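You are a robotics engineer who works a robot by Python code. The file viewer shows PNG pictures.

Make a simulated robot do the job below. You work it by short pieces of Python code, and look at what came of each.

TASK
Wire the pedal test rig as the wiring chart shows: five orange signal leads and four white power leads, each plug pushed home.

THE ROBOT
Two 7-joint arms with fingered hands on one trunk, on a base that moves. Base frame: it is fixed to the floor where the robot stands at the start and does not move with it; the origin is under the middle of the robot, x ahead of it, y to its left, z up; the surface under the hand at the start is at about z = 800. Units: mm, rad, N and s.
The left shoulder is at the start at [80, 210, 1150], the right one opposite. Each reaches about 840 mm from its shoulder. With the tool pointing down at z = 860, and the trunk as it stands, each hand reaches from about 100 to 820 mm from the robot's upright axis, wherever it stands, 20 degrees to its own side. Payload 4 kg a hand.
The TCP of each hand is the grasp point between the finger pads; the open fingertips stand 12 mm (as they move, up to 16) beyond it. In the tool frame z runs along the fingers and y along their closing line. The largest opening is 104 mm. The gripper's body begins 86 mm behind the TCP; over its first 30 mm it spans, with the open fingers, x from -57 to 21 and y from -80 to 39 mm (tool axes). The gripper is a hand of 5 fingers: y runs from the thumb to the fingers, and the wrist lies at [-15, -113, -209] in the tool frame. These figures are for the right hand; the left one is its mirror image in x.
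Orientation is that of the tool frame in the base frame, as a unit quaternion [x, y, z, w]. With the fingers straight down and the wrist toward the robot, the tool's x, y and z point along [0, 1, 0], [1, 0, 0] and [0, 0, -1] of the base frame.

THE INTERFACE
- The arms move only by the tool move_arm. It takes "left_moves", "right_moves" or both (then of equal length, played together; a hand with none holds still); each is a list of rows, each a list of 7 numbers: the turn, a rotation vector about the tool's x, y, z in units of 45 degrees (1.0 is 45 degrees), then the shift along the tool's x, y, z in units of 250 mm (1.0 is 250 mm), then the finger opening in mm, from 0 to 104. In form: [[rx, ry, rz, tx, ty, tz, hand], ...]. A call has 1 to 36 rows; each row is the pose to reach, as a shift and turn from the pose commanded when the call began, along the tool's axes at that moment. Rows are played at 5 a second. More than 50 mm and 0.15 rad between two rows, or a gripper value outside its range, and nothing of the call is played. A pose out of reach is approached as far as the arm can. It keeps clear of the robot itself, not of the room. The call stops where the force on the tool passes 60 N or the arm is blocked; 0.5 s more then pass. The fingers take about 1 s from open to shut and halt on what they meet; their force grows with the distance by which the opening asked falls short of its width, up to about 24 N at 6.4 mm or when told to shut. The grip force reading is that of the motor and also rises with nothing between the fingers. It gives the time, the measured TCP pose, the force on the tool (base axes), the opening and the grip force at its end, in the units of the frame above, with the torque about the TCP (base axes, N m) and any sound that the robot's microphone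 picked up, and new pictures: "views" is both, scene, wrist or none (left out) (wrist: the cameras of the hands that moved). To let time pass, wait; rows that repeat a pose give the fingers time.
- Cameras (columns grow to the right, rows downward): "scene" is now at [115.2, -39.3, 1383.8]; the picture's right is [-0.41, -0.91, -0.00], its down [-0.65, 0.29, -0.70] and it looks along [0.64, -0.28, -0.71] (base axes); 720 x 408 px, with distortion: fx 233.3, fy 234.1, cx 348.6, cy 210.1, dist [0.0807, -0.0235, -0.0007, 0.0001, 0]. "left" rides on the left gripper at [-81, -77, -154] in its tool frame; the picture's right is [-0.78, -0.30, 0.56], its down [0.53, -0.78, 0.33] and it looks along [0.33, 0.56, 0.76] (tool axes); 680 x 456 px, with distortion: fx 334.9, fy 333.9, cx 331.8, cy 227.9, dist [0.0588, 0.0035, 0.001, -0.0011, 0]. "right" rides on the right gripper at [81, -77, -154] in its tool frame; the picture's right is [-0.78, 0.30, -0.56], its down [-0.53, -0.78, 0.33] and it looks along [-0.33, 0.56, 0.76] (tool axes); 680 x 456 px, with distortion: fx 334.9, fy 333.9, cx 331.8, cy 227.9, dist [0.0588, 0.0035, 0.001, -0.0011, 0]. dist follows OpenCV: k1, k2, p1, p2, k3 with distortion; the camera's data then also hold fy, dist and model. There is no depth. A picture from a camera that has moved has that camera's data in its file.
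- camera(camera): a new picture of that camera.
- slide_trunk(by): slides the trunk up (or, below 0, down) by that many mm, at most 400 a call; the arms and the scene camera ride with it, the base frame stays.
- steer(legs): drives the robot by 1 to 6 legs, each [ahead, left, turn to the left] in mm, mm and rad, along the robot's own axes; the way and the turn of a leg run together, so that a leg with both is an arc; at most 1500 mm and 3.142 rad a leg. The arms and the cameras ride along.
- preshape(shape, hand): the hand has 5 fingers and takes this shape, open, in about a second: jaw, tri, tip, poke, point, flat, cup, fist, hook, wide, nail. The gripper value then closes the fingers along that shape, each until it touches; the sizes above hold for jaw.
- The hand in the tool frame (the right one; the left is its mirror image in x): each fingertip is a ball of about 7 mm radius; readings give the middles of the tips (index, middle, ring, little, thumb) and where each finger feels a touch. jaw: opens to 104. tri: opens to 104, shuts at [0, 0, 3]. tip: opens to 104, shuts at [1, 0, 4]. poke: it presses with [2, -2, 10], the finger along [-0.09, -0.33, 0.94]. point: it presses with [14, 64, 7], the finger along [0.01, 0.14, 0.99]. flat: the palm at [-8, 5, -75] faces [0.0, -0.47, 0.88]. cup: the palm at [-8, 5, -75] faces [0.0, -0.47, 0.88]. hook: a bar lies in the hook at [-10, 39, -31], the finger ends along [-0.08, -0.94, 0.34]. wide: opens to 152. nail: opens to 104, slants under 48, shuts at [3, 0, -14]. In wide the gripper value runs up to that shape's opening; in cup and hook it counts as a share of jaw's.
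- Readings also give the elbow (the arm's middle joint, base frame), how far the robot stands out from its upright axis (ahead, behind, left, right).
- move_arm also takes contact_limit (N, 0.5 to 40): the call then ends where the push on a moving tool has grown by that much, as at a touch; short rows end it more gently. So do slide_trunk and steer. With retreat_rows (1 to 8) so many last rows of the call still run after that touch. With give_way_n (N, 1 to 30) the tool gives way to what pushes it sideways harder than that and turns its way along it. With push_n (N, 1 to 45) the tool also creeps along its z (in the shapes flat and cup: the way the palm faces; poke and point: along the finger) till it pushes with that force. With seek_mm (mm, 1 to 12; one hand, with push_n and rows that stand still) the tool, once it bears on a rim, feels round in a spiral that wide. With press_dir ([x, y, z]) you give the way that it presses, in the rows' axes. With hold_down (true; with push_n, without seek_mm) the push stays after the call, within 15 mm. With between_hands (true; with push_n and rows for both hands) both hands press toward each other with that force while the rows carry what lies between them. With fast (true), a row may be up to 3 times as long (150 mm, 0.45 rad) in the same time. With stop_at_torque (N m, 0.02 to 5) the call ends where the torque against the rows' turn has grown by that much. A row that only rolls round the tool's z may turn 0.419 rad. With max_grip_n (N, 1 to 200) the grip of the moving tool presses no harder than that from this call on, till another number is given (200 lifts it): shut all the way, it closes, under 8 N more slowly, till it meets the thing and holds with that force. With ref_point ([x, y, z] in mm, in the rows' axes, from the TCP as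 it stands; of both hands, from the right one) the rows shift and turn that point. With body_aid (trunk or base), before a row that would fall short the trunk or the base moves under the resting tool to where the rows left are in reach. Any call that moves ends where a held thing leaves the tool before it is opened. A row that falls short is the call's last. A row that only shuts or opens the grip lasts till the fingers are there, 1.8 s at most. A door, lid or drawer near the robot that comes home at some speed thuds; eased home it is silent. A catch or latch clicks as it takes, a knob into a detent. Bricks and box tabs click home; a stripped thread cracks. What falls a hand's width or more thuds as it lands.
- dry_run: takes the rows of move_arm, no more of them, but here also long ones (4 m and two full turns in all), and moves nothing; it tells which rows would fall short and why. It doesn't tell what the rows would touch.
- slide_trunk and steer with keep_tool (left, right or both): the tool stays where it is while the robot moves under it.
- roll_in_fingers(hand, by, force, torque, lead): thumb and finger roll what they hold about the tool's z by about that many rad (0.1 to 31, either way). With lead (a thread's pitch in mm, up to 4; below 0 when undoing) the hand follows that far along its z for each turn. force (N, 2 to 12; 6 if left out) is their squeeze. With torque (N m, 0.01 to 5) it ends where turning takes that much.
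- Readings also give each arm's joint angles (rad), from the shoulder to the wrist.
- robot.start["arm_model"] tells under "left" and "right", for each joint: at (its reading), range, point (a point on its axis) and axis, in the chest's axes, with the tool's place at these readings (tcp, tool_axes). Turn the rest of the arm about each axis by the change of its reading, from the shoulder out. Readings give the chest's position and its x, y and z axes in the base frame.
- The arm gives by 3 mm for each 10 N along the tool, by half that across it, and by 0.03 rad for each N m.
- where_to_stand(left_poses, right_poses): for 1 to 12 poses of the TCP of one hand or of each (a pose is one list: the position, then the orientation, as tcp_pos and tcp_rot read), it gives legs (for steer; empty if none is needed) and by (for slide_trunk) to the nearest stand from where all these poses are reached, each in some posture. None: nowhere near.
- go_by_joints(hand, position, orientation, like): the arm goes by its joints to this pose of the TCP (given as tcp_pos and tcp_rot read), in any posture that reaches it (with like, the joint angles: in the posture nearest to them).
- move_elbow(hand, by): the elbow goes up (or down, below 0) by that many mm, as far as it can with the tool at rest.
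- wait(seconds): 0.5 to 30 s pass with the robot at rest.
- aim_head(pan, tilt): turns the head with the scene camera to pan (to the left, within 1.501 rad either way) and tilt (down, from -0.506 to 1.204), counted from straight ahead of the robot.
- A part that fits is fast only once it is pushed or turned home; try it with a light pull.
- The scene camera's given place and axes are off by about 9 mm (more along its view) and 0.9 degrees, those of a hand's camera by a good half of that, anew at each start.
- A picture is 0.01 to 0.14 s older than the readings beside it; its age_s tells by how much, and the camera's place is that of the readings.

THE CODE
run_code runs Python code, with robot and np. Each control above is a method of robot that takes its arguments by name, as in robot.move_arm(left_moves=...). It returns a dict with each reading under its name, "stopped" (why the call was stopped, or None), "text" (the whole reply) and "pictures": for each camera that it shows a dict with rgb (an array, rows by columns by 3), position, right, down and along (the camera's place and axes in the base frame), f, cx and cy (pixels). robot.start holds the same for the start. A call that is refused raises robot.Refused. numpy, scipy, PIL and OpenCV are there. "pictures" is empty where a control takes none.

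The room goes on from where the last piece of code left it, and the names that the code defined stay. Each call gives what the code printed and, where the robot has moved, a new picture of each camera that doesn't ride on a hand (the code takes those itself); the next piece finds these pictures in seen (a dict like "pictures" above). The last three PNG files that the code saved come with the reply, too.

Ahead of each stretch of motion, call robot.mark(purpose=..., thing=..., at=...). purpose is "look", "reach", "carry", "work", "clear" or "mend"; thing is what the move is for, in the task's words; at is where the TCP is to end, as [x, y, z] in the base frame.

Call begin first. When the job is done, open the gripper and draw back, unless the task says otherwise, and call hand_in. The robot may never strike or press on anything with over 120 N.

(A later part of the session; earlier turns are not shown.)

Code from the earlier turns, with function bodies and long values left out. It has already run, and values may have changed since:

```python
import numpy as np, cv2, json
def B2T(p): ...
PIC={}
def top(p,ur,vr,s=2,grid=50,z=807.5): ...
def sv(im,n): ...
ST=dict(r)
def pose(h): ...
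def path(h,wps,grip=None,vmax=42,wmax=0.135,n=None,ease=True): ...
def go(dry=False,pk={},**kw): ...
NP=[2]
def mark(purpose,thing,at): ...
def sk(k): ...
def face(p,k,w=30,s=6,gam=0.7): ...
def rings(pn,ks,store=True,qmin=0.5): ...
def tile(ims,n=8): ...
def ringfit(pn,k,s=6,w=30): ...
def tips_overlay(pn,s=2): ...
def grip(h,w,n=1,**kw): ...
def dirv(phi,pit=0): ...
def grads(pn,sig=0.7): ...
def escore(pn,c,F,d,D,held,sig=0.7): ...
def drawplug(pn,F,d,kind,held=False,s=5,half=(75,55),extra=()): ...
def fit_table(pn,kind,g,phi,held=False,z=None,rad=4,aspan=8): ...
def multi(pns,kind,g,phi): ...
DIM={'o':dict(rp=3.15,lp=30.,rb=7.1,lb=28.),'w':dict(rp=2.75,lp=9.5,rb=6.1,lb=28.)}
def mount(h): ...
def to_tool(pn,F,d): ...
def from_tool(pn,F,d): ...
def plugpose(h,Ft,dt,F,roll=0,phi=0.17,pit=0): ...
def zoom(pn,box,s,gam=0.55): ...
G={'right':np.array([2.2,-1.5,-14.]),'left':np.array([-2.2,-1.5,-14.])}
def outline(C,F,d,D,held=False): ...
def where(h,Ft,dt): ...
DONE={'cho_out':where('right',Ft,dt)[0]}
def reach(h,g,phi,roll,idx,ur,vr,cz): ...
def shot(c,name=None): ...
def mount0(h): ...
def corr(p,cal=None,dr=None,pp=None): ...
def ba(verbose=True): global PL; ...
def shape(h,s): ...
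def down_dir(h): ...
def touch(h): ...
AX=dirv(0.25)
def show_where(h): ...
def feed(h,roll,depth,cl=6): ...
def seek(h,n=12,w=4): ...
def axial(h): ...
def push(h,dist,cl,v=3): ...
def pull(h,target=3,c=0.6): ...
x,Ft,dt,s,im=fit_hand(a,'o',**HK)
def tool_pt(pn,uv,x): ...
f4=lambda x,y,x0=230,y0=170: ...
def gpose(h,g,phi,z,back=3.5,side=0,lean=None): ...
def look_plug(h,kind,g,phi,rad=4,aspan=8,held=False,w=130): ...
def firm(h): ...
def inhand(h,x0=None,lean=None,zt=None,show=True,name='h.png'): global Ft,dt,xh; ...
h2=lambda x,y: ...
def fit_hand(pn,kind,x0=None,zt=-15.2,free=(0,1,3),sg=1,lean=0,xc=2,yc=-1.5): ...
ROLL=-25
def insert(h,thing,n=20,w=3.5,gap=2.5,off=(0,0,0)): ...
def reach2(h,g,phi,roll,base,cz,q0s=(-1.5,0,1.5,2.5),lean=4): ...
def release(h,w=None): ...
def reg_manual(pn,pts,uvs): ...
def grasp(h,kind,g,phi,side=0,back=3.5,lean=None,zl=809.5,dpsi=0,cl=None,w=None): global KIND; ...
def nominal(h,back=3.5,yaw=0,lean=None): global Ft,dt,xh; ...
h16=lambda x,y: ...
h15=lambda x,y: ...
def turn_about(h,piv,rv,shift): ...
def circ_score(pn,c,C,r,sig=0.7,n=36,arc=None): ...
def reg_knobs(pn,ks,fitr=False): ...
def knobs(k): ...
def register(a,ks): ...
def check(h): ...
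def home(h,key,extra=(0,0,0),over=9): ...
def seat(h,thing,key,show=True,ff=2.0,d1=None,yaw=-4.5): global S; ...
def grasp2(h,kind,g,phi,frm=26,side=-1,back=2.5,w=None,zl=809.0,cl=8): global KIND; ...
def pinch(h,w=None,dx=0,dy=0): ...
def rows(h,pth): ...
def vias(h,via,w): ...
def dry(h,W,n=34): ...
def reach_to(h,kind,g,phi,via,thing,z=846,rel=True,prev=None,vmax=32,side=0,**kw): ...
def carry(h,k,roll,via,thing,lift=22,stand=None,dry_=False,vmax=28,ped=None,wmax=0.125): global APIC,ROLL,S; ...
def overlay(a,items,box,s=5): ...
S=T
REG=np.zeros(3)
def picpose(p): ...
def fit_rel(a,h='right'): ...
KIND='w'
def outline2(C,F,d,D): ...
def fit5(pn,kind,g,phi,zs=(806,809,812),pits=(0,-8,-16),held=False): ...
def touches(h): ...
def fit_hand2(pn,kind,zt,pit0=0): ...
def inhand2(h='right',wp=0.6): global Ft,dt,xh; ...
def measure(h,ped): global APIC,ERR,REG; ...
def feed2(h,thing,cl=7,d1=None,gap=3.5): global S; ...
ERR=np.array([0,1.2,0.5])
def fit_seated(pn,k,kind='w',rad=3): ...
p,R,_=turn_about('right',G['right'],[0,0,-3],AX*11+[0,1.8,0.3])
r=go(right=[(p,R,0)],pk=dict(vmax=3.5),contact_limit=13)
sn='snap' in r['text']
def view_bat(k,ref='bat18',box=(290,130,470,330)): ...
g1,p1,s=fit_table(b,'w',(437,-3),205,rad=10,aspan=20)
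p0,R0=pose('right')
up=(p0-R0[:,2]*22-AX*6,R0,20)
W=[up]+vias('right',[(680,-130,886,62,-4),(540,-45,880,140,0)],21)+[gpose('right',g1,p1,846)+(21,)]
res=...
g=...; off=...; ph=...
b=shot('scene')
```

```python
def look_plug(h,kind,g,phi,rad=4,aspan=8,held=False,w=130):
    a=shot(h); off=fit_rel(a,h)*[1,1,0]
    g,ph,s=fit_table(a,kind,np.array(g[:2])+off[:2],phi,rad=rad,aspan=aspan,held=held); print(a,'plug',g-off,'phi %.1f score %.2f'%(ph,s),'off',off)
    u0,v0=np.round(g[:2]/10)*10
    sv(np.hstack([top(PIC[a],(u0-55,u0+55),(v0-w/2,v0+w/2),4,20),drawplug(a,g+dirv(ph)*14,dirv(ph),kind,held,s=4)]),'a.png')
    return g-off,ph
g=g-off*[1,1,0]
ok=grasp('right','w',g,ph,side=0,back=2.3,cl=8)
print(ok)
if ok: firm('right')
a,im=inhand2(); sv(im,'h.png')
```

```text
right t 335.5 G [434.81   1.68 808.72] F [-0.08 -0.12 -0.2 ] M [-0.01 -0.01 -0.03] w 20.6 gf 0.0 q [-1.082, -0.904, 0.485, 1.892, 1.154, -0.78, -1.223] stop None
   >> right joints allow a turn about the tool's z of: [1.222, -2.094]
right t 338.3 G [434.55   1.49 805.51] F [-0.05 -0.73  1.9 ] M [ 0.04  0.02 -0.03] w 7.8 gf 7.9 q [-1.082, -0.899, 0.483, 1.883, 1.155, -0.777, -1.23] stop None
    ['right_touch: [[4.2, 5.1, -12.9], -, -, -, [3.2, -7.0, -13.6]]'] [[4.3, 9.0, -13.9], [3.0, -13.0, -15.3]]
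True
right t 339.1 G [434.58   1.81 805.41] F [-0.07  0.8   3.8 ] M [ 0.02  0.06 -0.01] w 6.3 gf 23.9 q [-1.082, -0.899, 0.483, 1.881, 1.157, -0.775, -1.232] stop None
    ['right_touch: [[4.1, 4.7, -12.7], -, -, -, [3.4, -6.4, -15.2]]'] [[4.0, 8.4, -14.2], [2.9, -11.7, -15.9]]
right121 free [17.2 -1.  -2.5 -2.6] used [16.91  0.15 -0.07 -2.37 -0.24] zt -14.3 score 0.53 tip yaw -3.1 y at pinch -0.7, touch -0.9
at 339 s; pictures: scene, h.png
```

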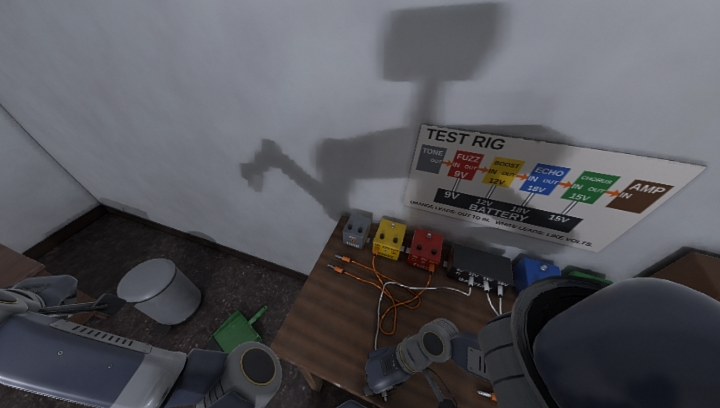

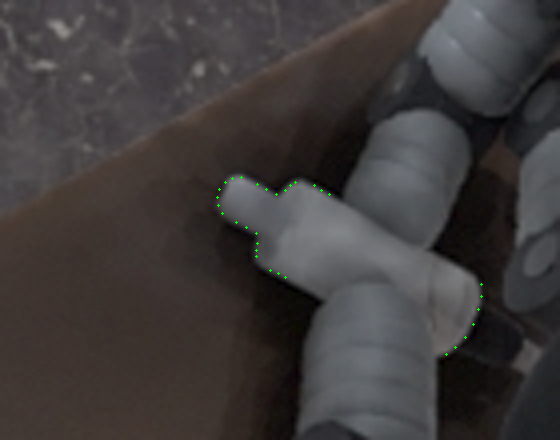

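```python
ok=carry('right','boost_v',25,[(480,65,866,145,0),(575,120,880,75,8),(700,108,872,18,22)],"white power lead, plug for Boost 12V",ped=['boost_v'],wmax=0.135,stand=27)
print(ok)
if ok:
    a=APIC; x,s,e2,los=fit_seated(a,'boost_in','o'); print(x,s,e2,'REG on e2',REG@e2)
    F,dd=from_tool(a,Ft,dt)
    sv(overlay(a,[(sk('boost_in')+REG,AX,'o',(0,255,0)),(sk('boost_v')+REG-AX*27,AX,'w',(0,255,255))],(230,220,450,420),5),'a.png')
```

```text
32 rows to play
31 rows: every row is in reach
right fingertips at the last pose, as now bent (base frame): [[795.0, -87.0, 837.0], [780.0, -92.0, 882.0], [763.0, -88.0, 887.0], [751.0, -86.0, 892.0], [799.0, -70.0, 847.0]]
right t 346.5 G [758.86  93.89 842.71] F [ 0.08 -0.39  0.1 ] M [-0.04 -0.01  0.01] w 5.3 gf 23.7 q [0.658, 0.475, -0.698, 1.279, 0.127, -1.784, 2.403] stop None
   >> right_touch: [[2.9, 4.0, -13.3], -, -, -, [3.4, -6.8, -15.4]] | right joints allow a turn about the tool's z of: [1.047, -5.236]
right122 free [18.4 -2.2  1.5 -1.7] used [18.21  0.13  0.1   0.81  0.3 ] zt -14.6 score 0.49 tip yaw -0.3 y at pinch -1.6, touch -1.4
   F-S [-25.19   0.84  -0.25] yaw -2.2 pitch -2.2
   reg [ 0.86 -0.58  0.65] score 0.29 2 knobs
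   camera-reading [-0.18 -2.34  0.26] ERR [1.03 1.75 0.39]
True
[1.79 0.45] 0.39618069781507026 [ 0.   -0.99 -0.16] REG on e2 0.478911751237041
at 346 s; pictures: scene, r.png, a.png
```

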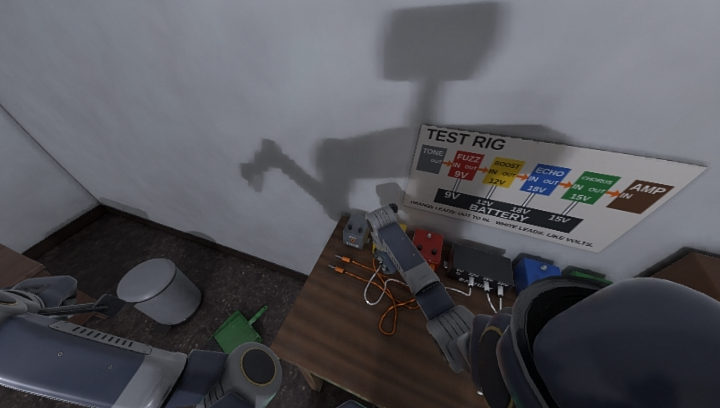

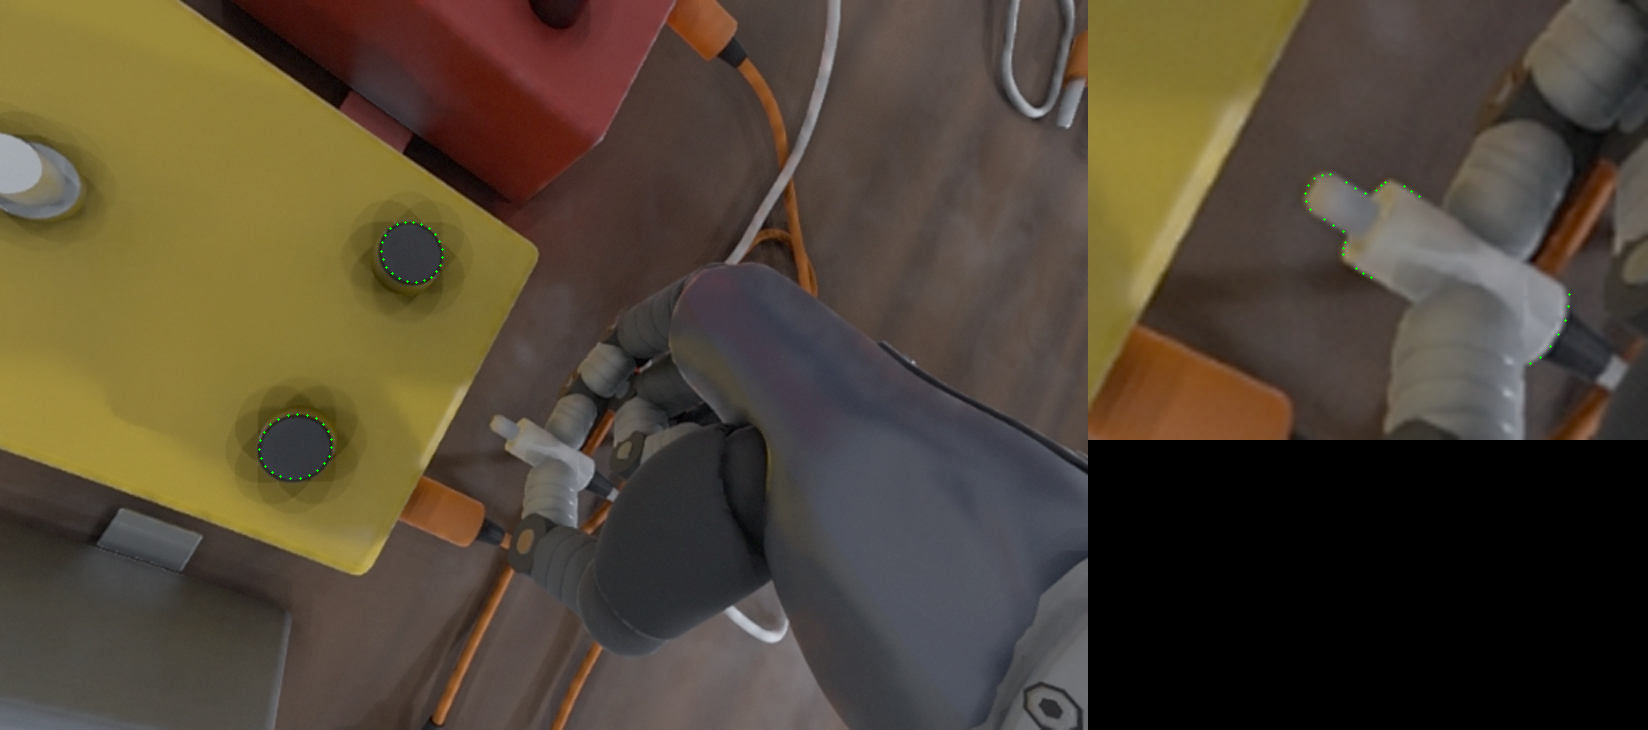

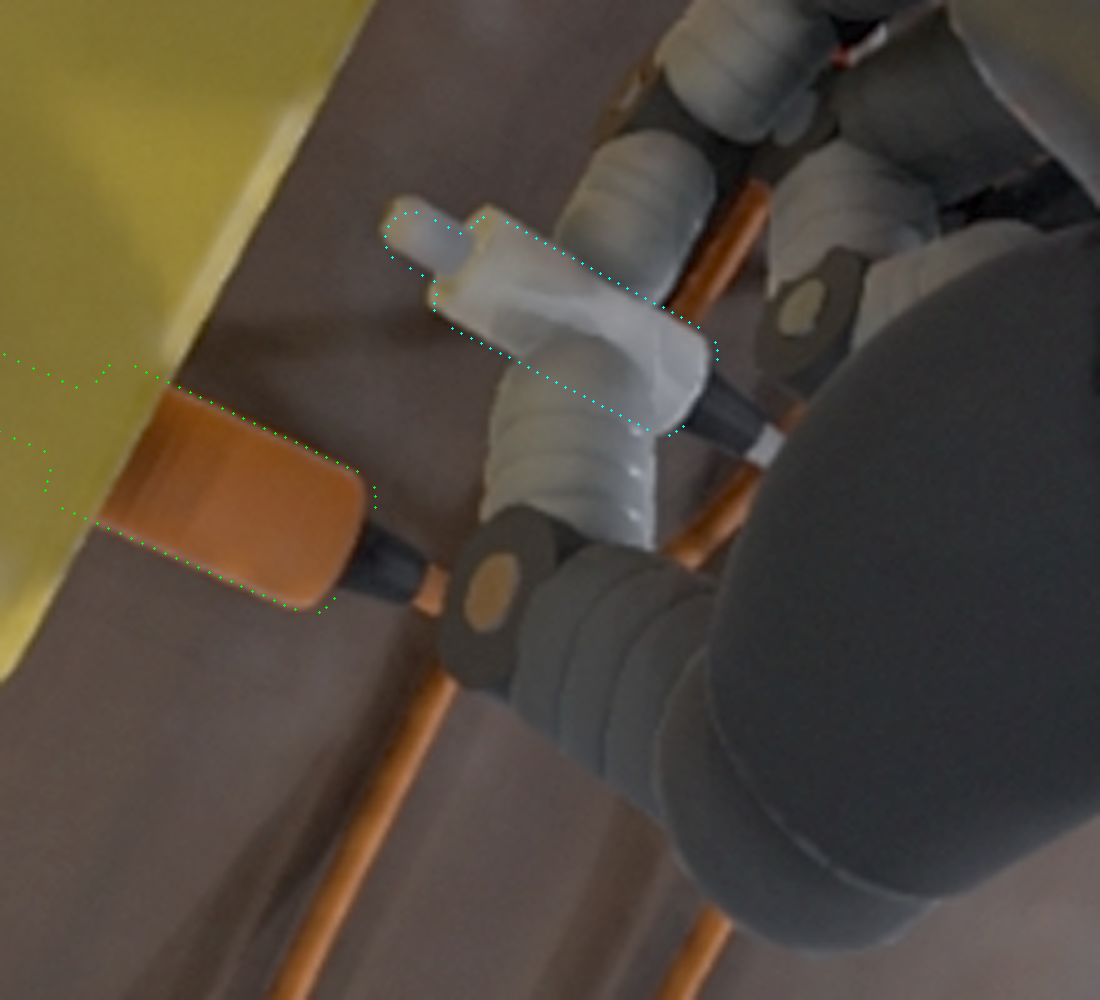

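```python
def feed1(h,thing,cl=7,d1=None):
    global S
    lp=DIM[KIND]['lp']; T=S+ERR; mark("work",thing,plugpose(h,Ft,dt,S,ROLL)[0]); S=T
    d1=d1 or (3.0 if KIND=='w' else 13)
    r=go(**{h:[plugpose(h,Ft,dt,T-AX*(lp+6),ROLL)+(0,),plugpose(h,Ft,dt,T-AX*d1,ROLL)+(0,)]},pk=dict(vmax=4),contact_limit=cl)
    e=show_where(h); depth=lp+e[0]+0.15*axial(h); print('   depth %.1f'%depth); return depth,r
def view_ped(k,ped,others=(),box=(230,220,450,420)):
    a=shot('right'); R_=register(a,ped); F,dd=from_tool(a,Ft,dt); print('   F-S by picture',F-sk(k)-R_)
    sv(overlay(a,[(sk(j)+R_,AX,'w' if j.endswith('_v') or j.startswith('bat') else 'o',(0,255,255) if j==k else (0,255,0)) for j in list(others)+[k]],box,5),'a.png')
def home2(h,key,dist,yaw=-3,extra=(0,1.8,0.3),cl=13):
    p,R,_=turn_about(h,G[h],[0,0,yaw],AX*dist+np.array(extra,float))
    r=go(**{h:[(p,R,0)]},pk=dict(vmax=3.5),contact_limit=cl); show_where(h); sn='snap' in r['text']; print('SNAP' if sn else 'no snap')
    if sn: check(h); DONE[key]=1
    return sn
depth,r=feed1('right',"white power lead, plug into Boost 12V")
view_ped('boost_v',['boost_v'],['boost_in'])
```

```text
right t 348.3 G [780.7   92.83 841.43] F [-5.12 -1.41  0.8 ] M [ 0.03 -0.09 -0.07] w 5.5 gf 23.9 q [0.677, 0.515, -0.728, 1.229, 0.138, -1.719, 2.368] stop None
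   >> right_touch: [[2.7, 3.5, -13.3], -, -, -, [2.3, -6.5, -14.3]] | right joints allow a turn about the tool's z of: [1.047, -5.061]
   F-S [-4.37 -1.32 -1.19] yaw -0.2 pitch 0.1
   depth 4.4
   reg [ 1.39 -2.18  1.45] score 0.29 2 knobs
   F-S by picture [-4.96  0.68 -1.05]
at 348 s; pictures: scene, a.png
```

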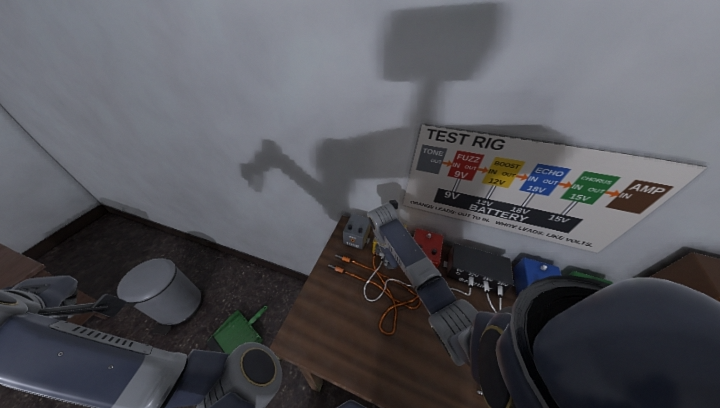

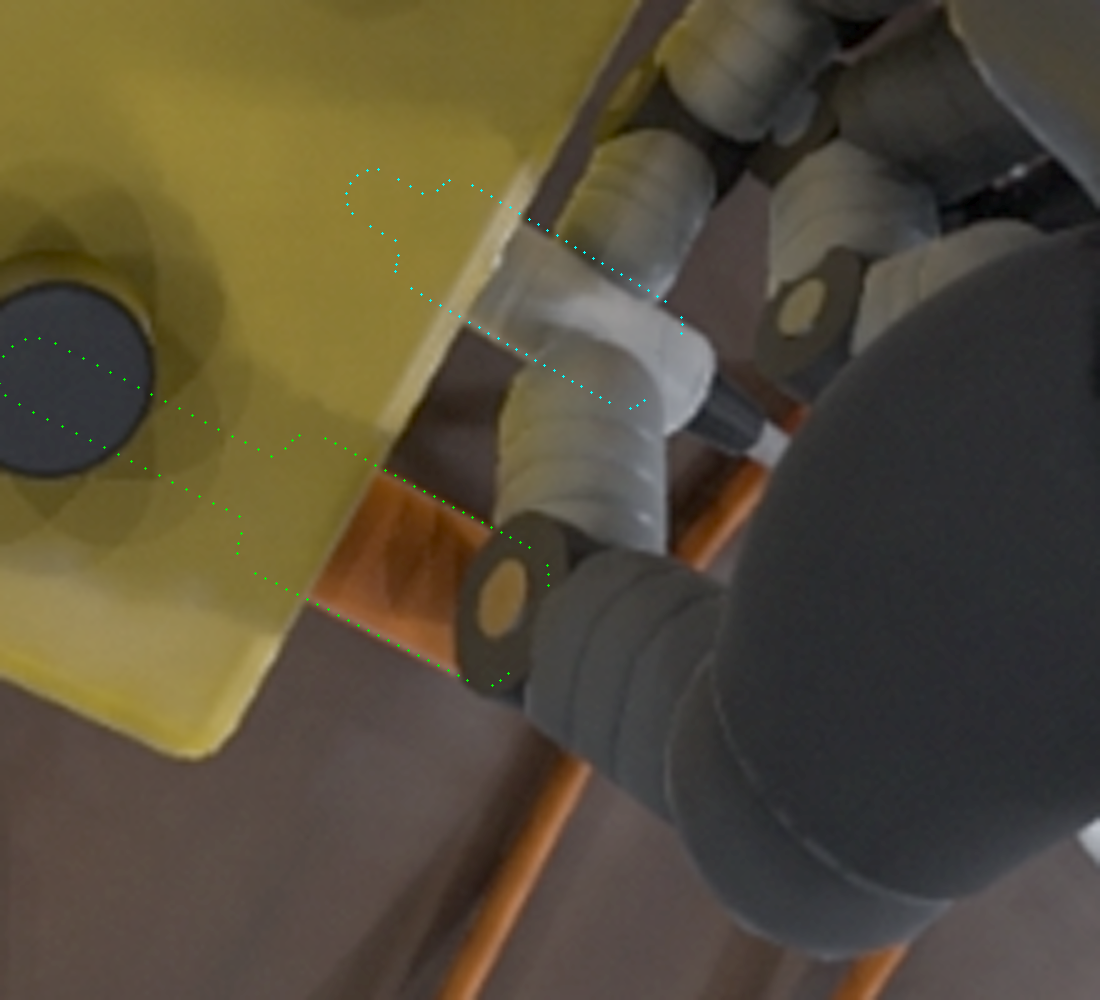

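```python
sn=home2('right','boost_v',10.5,extra=(0,1.3,0.6))
view_ped('boost_v',['boost_v'],['boost_in'])
b=shot('scene'); sv(top(PIC[b],(380,900),(-300,320),2,50,z=806),'b.png')
```

```text
right t 350.0 G [785.11  92.45 840.64] F [-15.42  -3.44   1.2 ] M [ 0.04 -0.2  -0.15] w 5.6 gf 24.1 q [0.651, 0.545, -0.705, 1.176, 0.152, -1.717, 2.41] stop None
   >> right_touch: [[3.5, 5.3, -13.2], -, -, -, [1.1, -6.5, -15.4]] | right joints allow a turn about the tool's z of: [1.047, -1.571]
   F-S [ 0.   -2.63 -2.08] yaw -3.2 pitch -0.2
no snap
   reg [ 0.55 -2.22  2.67] score 0.29 2 knobs
   F-S by picture [ 0.54 -0.23 -3.12]
at 350 s; pictures: scene, a.png, b.png
```

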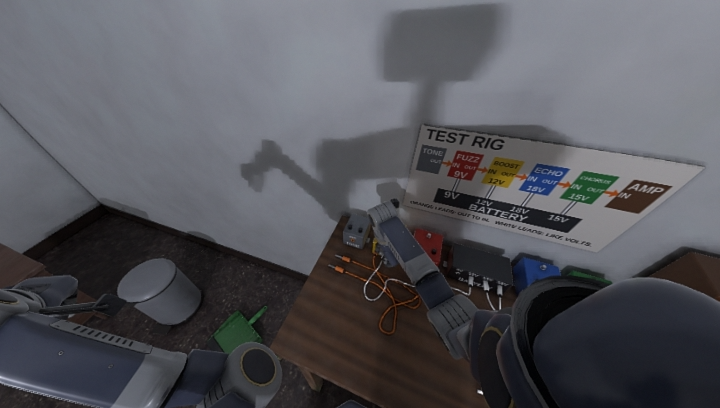

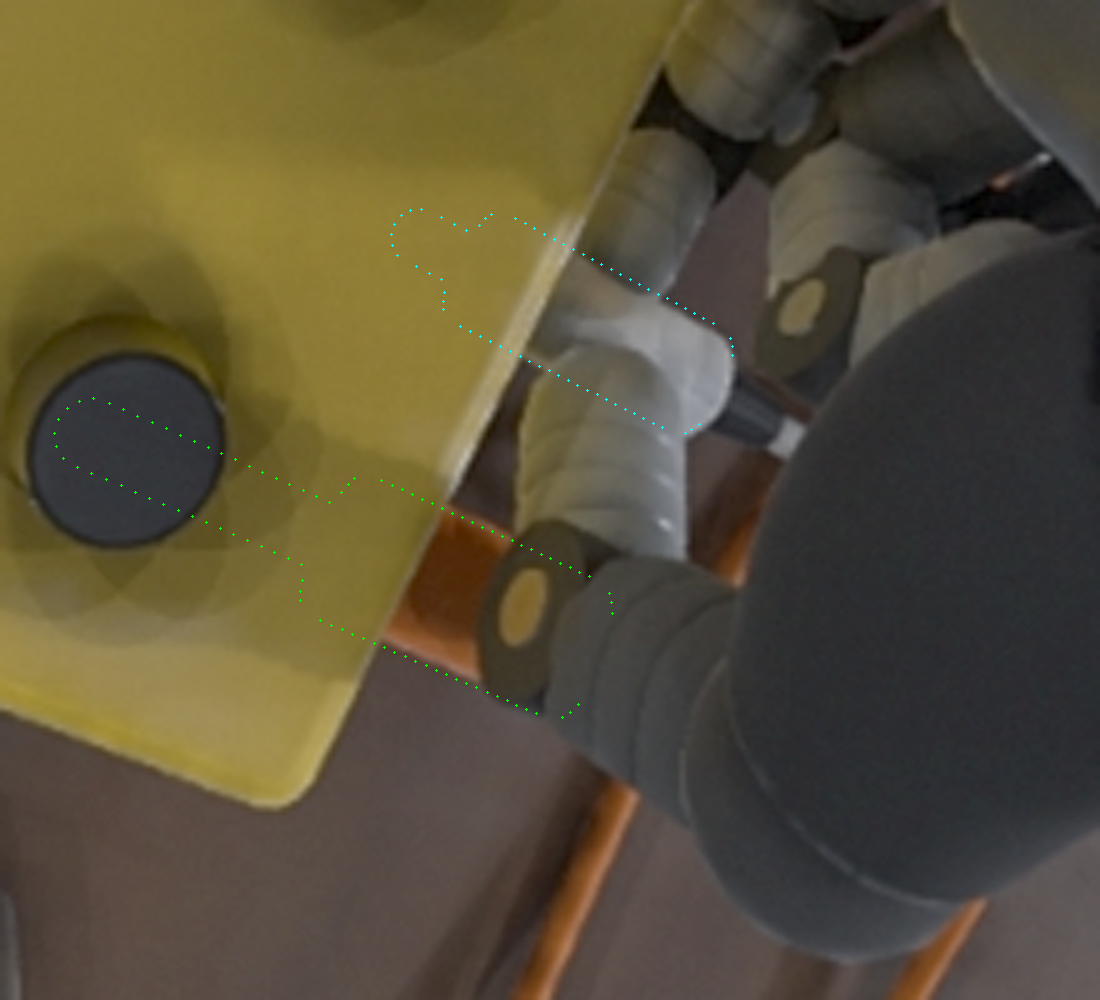

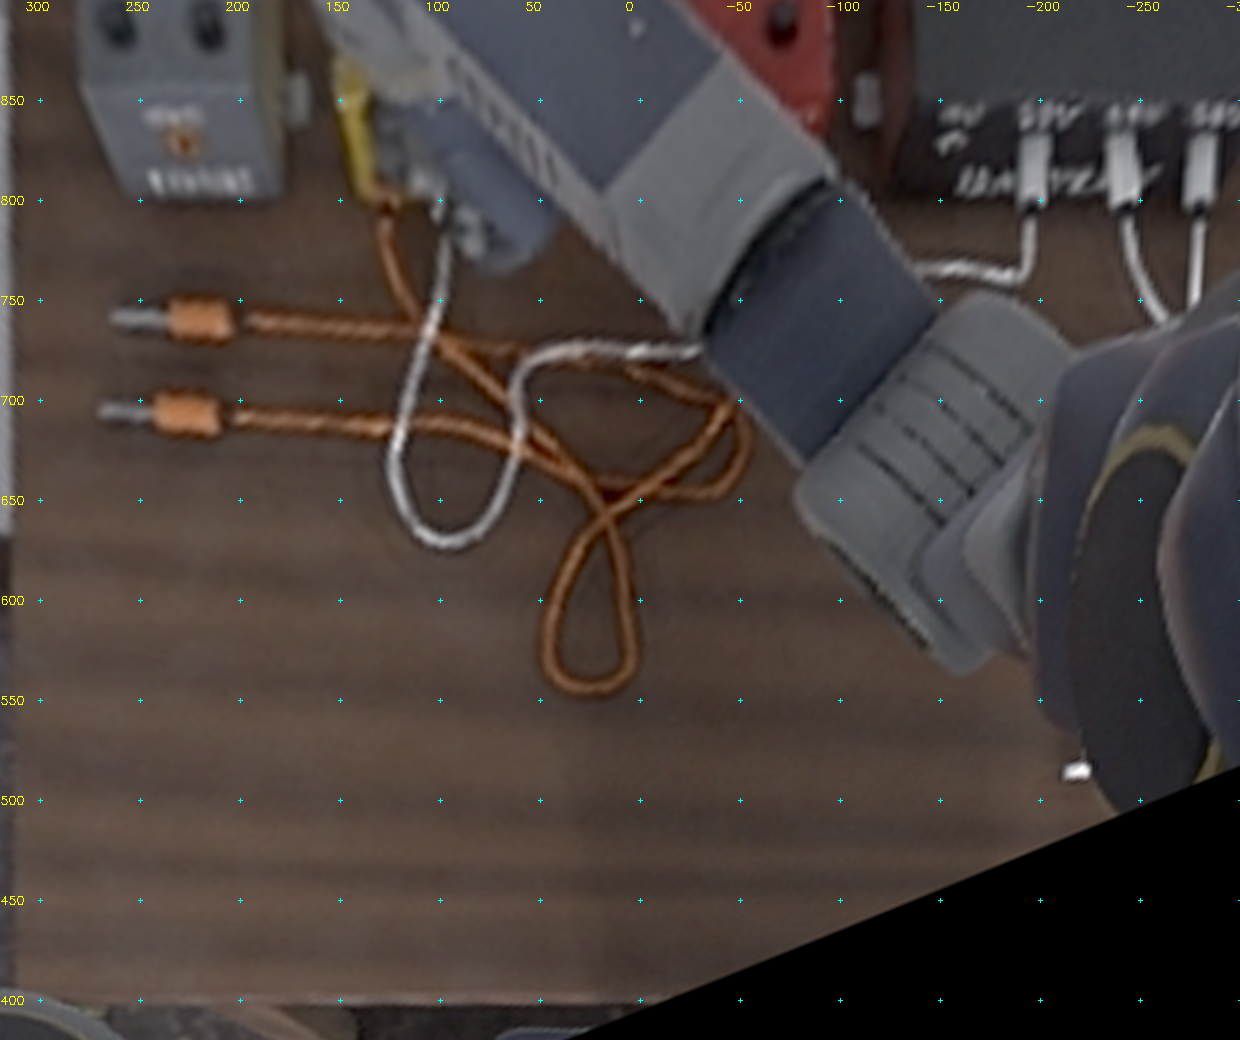

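```python
p0,R0=pose('right')
r=go(right=[(p0+[-1.5,0.3,1.6],R0,0),(p0+[4.0,1.0,3.0],R0,0)],pk=dict(vmax=2.5),contact_limit=9); show_where('right'); sn='snap' in r['text']; print(sn)
if sn: check('right'); DONE['boost_v']=1
view_ped('boost_v',['boost_v'],['boost_in'])
```

```text
right t 352.0 G [788.15  92.   843.24] F [-5.31 -1.46  1.2 ] M [ 0.04 -0.07 -0.03] w 5.5 gf 24.1 q [0.648, 0.546, -0.696, 1.182, 0.152, -1.731, 2.41] stop stopped in row 6 (right hand): the force on the tool changed by as much as was asked; the commanded pose now lies on the row's line, as far along as the tool got
   >> right_touch: [[2.6, 3.8, -13.2], -, -, -, [2.7, -7.3, -14.0]] | right joints allow a turn about the tool's z of: [1.047, -5.061] | heard: snap | stopped in row 6 (right hand): the force on the tool changed by as much as was asked; the commanded pose now lies on the row's line, as far along as the tool got
   F-S [ 3.05 -3.13  0.41] yaw -3.3 pitch -0.6
True
right t 353.0 G [785.83  93.14 844.34] F [ 3.66 -0.85  1.2 ] M [0.03 0.01 0.  ] w 5.2 gf 24.3 q [0.651, 0.536, -0.698, 1.199, 0.143, -1.733, 2.41] stop None
   >> right_touch: [[3.3, 4.0, -11.2], -, -, -, [3.3, -7.7, -14.1]] | right joints allow a turn about the tool's z of: [1.047, -5.061]
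   F-S [ 0.73 -1.97  1.56] yaw -3.2 pitch -0.4
   pull 3.7 N
   reg [ 1.47 -2.34  2.26] score 0.30 2 knobs
   F-S by picture [ 1.25 -0.75 -1.44]
at 353 s; pictures: scene, a.png
```

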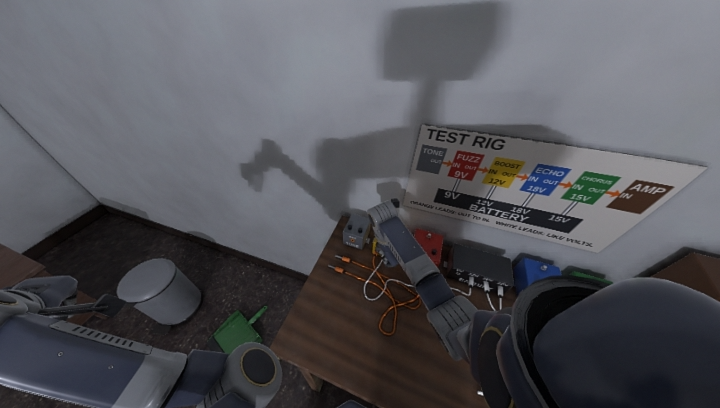

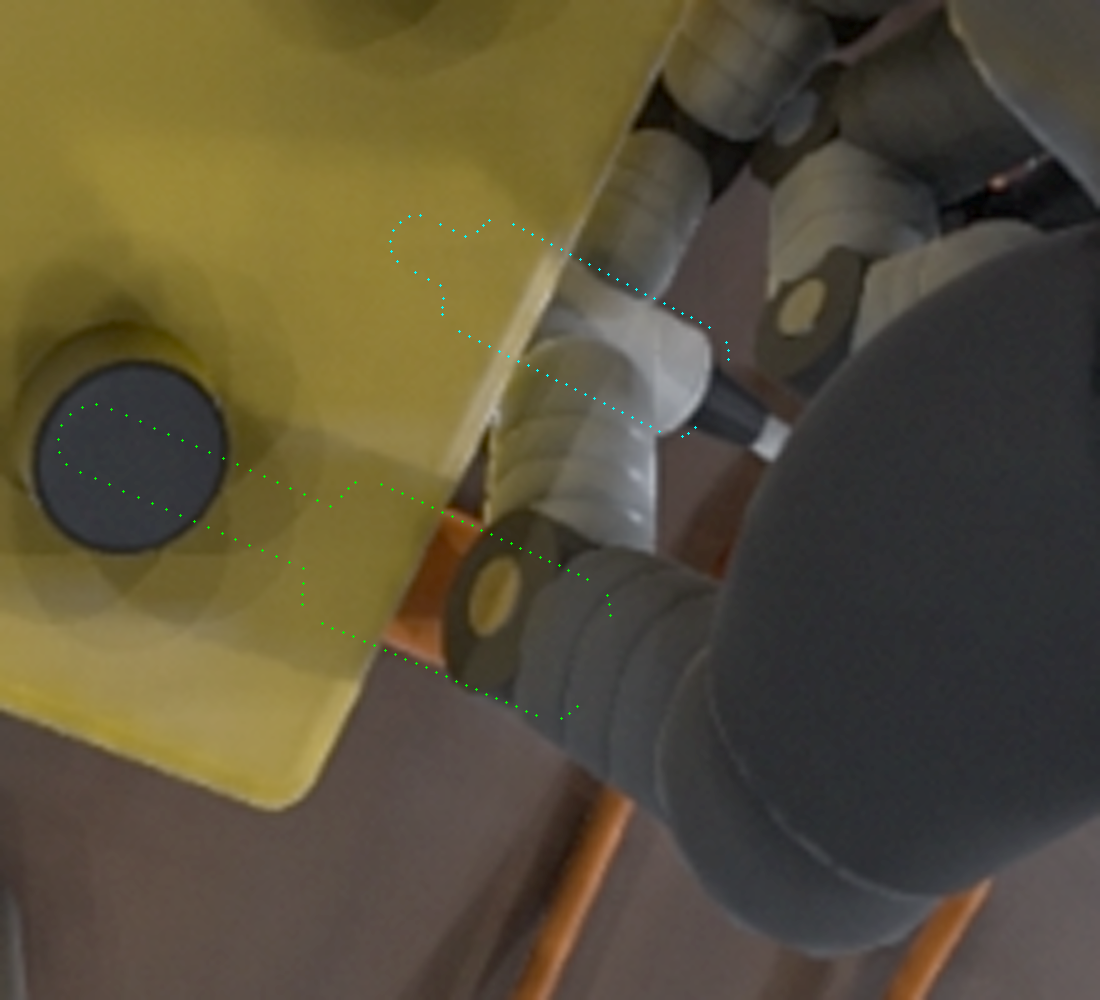

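```python
res=reach_to('right','w',(457,-333),92,[(700,10,888,22,12),(560,-200,884,66,0)],"white power lead (Fuzz 9V), first plug",z=848,prev="plug in Boost 12V",vmax=36,rad=6)
if res: g,ph=res
a='right%d'%(NP[0]-1); sv(zoom(a,(0,0,680,456),2,0.7),'b.png')
```

```text
19 rows: right hand would fall short: row 14, 15, 16, 17, 18, 19 (row 14: the arm would meet the robot's body; short by 47.0 mm and 0.105 rad; another posture of the arm reaches the last pose; with body_aid the robot looks for a place from which the rows are in reach)
right fingertips at the last pose, as now bent (base frame): [[382.0, -426.0, 805.0], [370.0, -439.0, 849.0], [365.0, -455.0, 854.0], [361.0, -467.0, 859.0], [363.0, -423.0, 807.0]]
at 353 s; pictures: scene, b.png
```

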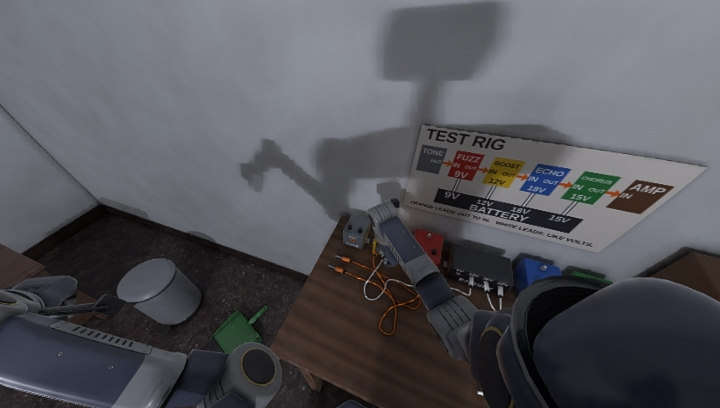

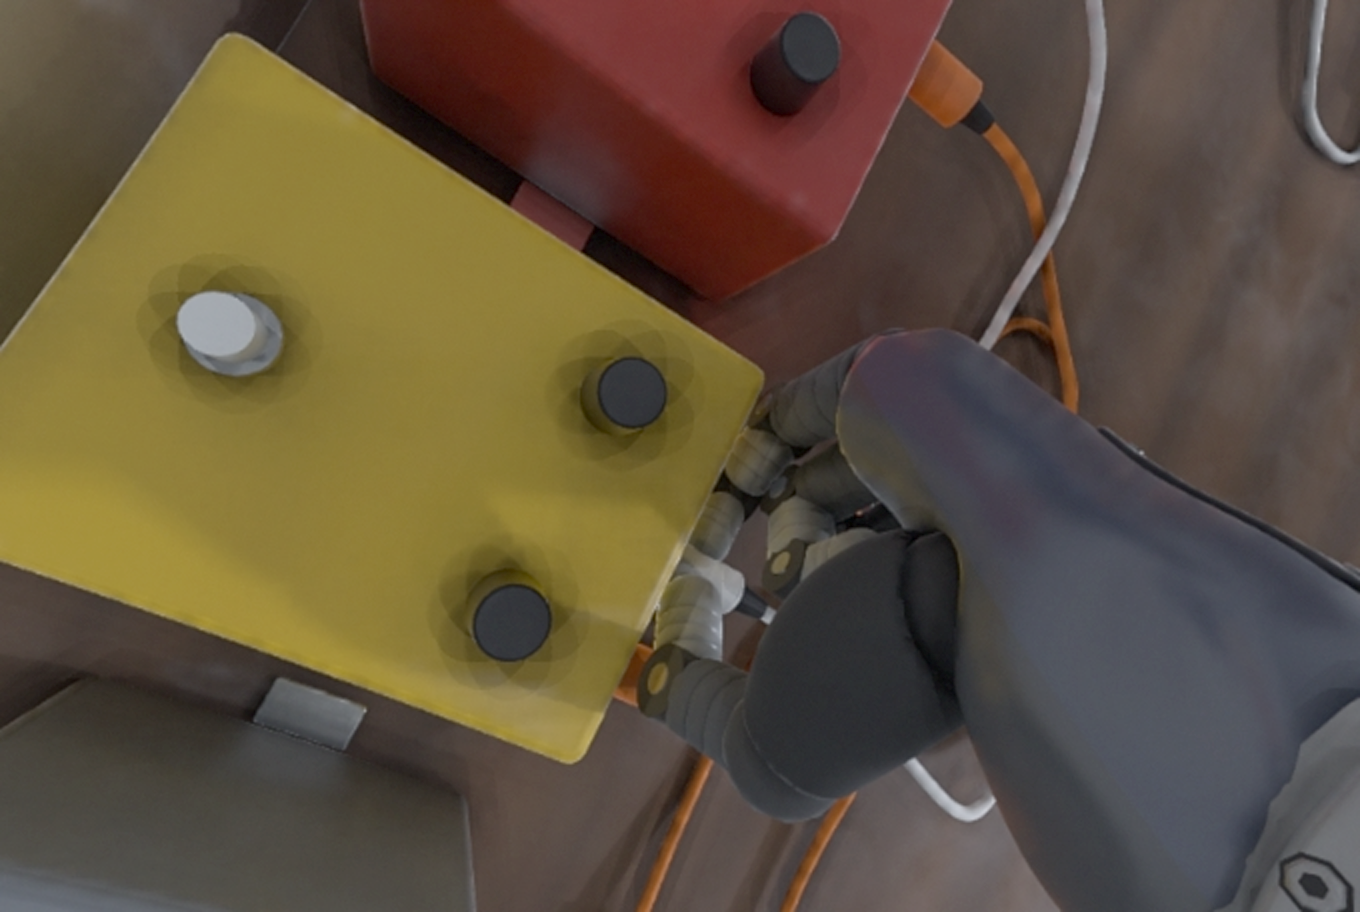

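```python
print(B2T(ST['right_elbow']),ST['chest position'],ST['trunk travel left (down, up)'])
p0,R0=pose('right'); up=(p0-R0[:,2]*22-AX*6,R0,20)
tgt=[gpose('right',(457,-333),92,848)+(21,),gpose('right',(457,-333),92,806)+(21,)]
for via in ([(700,-100,888,10,8),(620,-330,884,50,0)],[(700,-100,888,0,0),(600,-380,884,20,0),(500,-370,870,60,0)],[(690,0,888,50,8),(600,-200,884,92,0)],[(700,-150,888,30,0),(600,-400,884,80,0)],[(690,0,888,10,-10),(560,-280,884,30,-15)]):
    print(via); dry('right',[up]+vias('right',via,21)+tgt)
print(reach2('right',(457,-333,807),92,0,(200,-15,45),1299,q0s=(-2.5,-1.5,0,1.5,2.5)))
```

```text
[ 541.97 -100.95 1032.1 ] [195.3, -56.7, 1298.7] [-674.0, 166.0]
[(700, -100, 888, 10, 8), (620, -330, 884, 50, 0)]
22 rows: every row is in reach
right fingertips at the last pose, as now bent (base frame): [[382.0, -426.0, 805.0], [370.0, -439.0, 849.0], [365.0, -455.0, 854.0], [361.0, -467.0, 859.0], [363.0, -423.0, 807.0]]
[(700, -100, 888, 0, 0), (600, -380, 884, 20, 0), (500, -370, 870, 60, 0)]
28 rows: every row is in reach
right fingertips at the last pose, as now bent (base frame): [[382.0, -426.0, 805.0], [370.0, -439.0, 849.0], [365.0, -455.0, 854.0], [361.0, -467.0, 859.0], [363.0, -423.0, 807.0]]
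[(690, 0, 888, 50, 8), (600, -200, 884, 92, 0)]
25 rows: every row is in reach
right fingertips at the last pose, as now bent (base frame): [[382.0, -426.0, 805.0], [370.0, -439.0, 849.0], [365.0, -455.0, 854.0], [361.0, -467.0, 859.0], [363.0, -423.0, 807.0]]
[(700, -150, 888, 30, 0), (600, -400, 884, 80, 0)]
24 rows: every row is in reach
right fingertips at the last pose, as now bent (base frame): [[382.0, -426.0, 805.0], [370.0, -439.0, 849.0], [365.0, -455.0, 854.0], [361.0, -467.0, 859.0], [363.0, -423.0, 807.0]]
[(690, 0, 888, 10, -10), (560, -280, 884, 30, -15)]
26 rows: right hand would fall short: row 17, 18, 19, 20, 21, 22, 23, 24, 25, 26 (row 17: the arm would meet the robot's body; short by 8.0 mm and 0.052 rad; another posture of the arm reaches the last pose; with body_aid the robot looks for a place from which the rows are in reach)
right fingertips at the last pose, as now bent (base frame): [[382.0, -426.0, 805.0], [370.0, -439.0, 849.0], [365.0, -455.0, 854.0], [361.0, -467.0, 859.0], [363.0, -423.0, 807.0]]
(np.float64(0.6394852257731117), array([ 0.8 , -0.51,  1.2 ,  1.55,  1.15, -1.31, -1.44]))
at 353 s; pictures: scene
```

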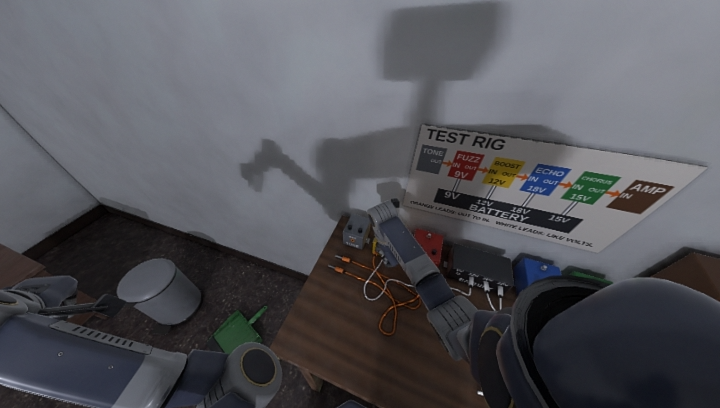

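```python
res=reach_to('right','w',(457,-333),92,[(700,-70,888,24,8),(600,-300,884,68,0)],"white power lead (Fuzz 9V), first plug",z=848,prev="plug in Boost 12V",vmax=36,rad=6)
if res: g,ph=res
a='right%d'%(NP[0]-1); sv(zoom(a,(0,0,680,456),2,0.7),'b.png')
```

```text
20 rows: every row is in reach
right fingertips at the last pose, as now bent (base frame): [[382.0, -426.0, 805.0], [370.0, -439.0, 849.0], [365.0, -455.0, 854.0], [361.0, -467.0, 859.0], [363.0, -423.0, 807.0]]
right t 354.3 G [783.88  91.92 841.35] F [-0.37 -0.18 -1.2 ] M [-0.01 -0.    0.01] w 19.1 gf 0.1 q [0.649, 0.532, -0.698, 1.199, 0.143, -1.735, 2.412] stop None
   >> left_mean force: [0.08, 0.15, -0.04] | right_mean force: [1.14, -0.55, 0.62] | right joints allow a turn about the tool's z of: [1.047, -5.061]
   tips [[3.5, 16.9, -13.8], [2.3, -16.9, -15.0]]
right t 358.6 G [ 454.15 -333.86  849.33] F [-0.36  0.23 -0.2 ] M [-0.01  0.05  0.01] w 20.0 gf 0.0 q [1.522, -0.063, 1.018, 1.681, 0.688, -1.819, -1.653] stop None
   >> right joints allow a turn about the tool's z of: [2.967, -0.175]
right127 plug [ 458.27 -332.78  806.  ] phi 91.9 score 0.65 off [-1.07  0.42  0.  ]
at 359 s; pictures: scene, a.png, b.png
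```

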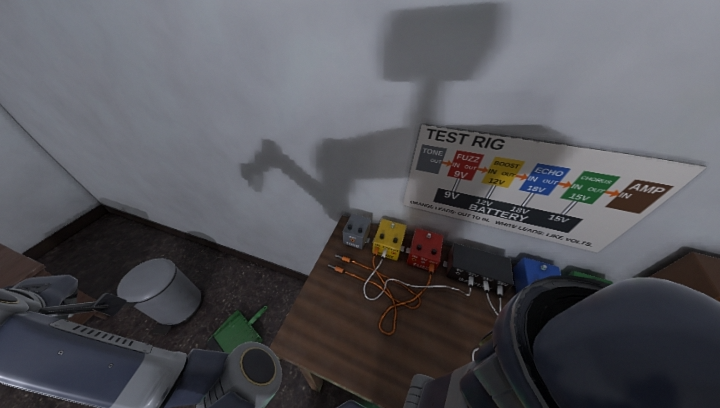

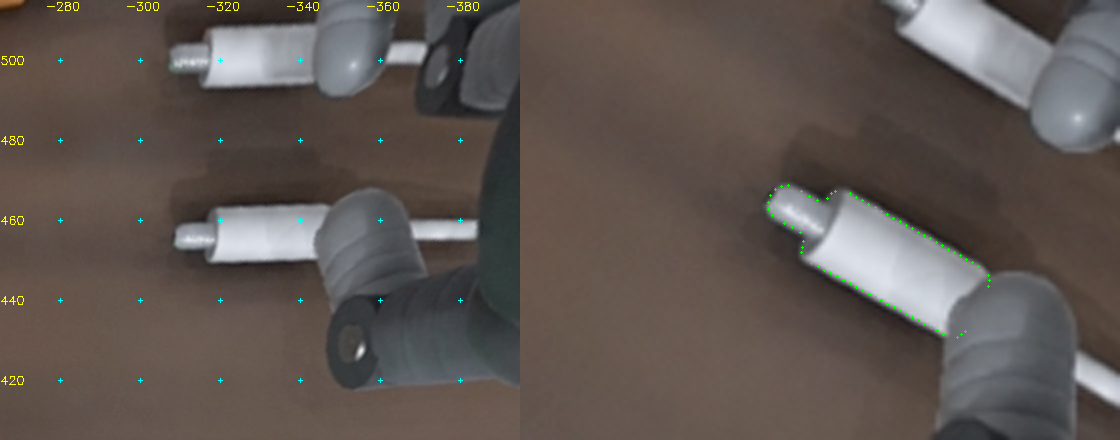

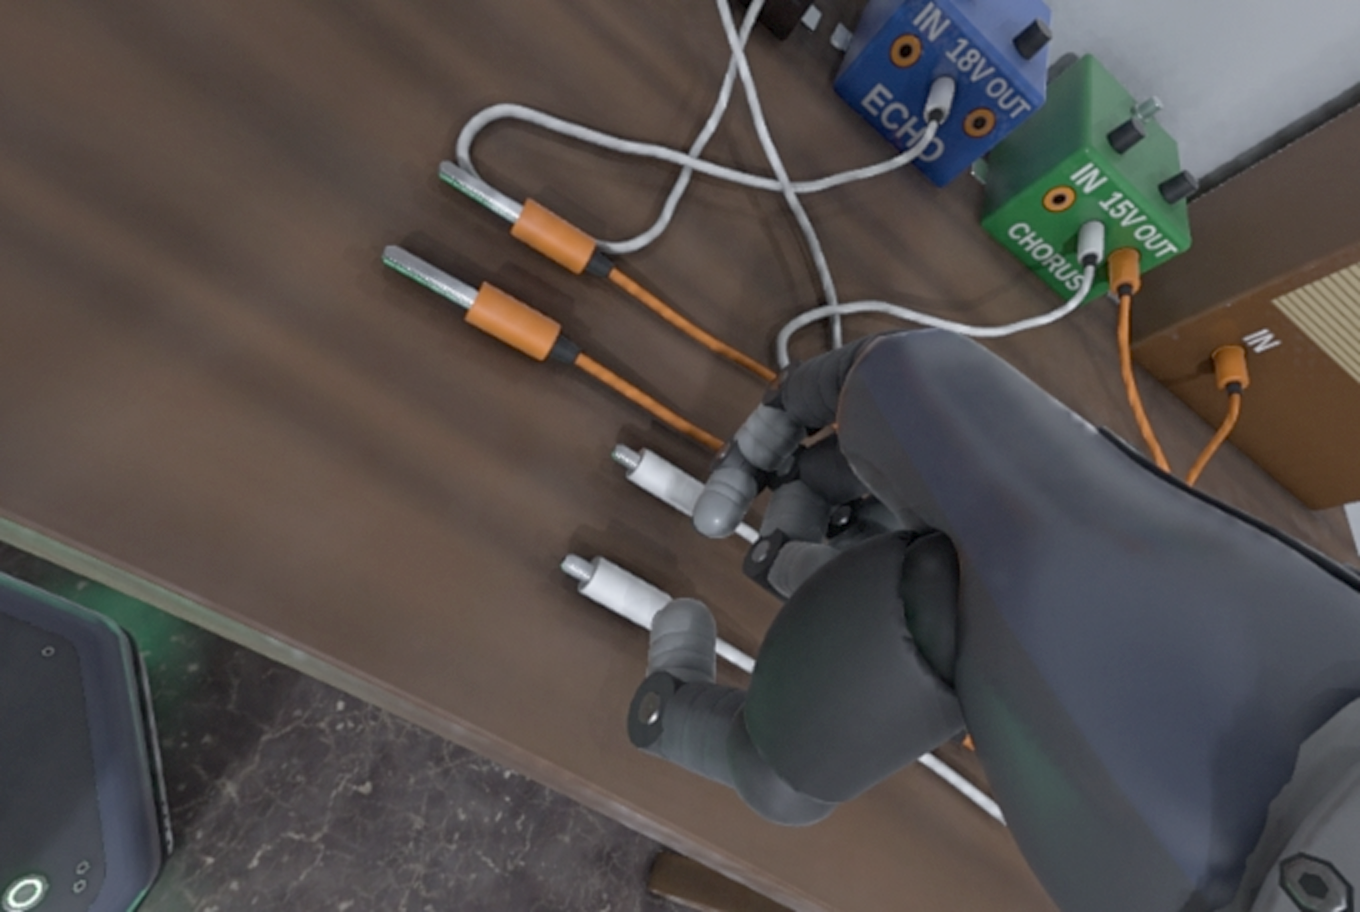

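```python
ok=grasp('right','w',g,ph,side=-1.5,back=2.3,cl=8,w=20)
print(ok)
if ok: firm('right')
a,im=inhand2(); sv(im,'h.png')
for via in ([(520,-320,868,70,0),(650,-230,880,30,-4),(735,-160,864,6,-10)],[(580,-300,875,80,0),(700,-200,880,40,-6)]):
    carry('right','bat9',-12,via,"x",dry_=True,stand=27)
```

```text
right t 360.9 G [ 457.52 -336.56  811.7 ] F [-2.44 -0.53  6.9 ] M [ 0.   -0.29  0.02] w 19.9 gf 0.2 q [1.503, -0.079, 1.002, 1.562, 0.7, -1.691, -1.705] stop None
   >> right_touch: [[1.0, 35.6, -12.9], -, -, -, -] | right joints allow a turn about the tool's z of: [3.316, -0.524]
right t 363.9 G [ 458.95 -335.91  810.82] F [-0.4   0.43  3.4 ] M [0.   0.03 0.  ] w 5.5 gf 8.1 q [1.501, -0.075, 1.0, 1.557, 0.689, -1.688, -1.705] stop None
    ['right_touch: [[0.6, 2.7, -9.9], -, -, -, [2.7, -6.9, -10.9]]'] [[4.1, 8.0, -13.1], [2.5, -12.3, -15.2]]
False
right128 free [21.1 -2.5 -2.2 -6.4] used [20.67 -1.04 -0.94 -0.49 -2.55] zt -12.2 score 0.56 tip yaw -4.5 y at pinch -2.4, touch -2.1
18 rows to play
16 rows: every row is in reach
right fingertips at the last pose, as now bent (base frame): [[740.0, -323.0, 844.0], [731.0, -301.0, 886.0], [716.0, -293.0, 891.0], [704.0, -290.0, 896.0], [744.0, -302.0, 843.0]]
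21 rows to play
19 rows: every row is in reach
right fingertips at the last pose, as now bent (base frame): [[740.0, -323.0, 844.0], [731.0, -301.0, 886.0], [716.0, -293.0, 891.0], [704.0, -290.0, 896.0], [744.0, -302.0, 843.0]]
at 364 s; pictures: scene, h.png
```

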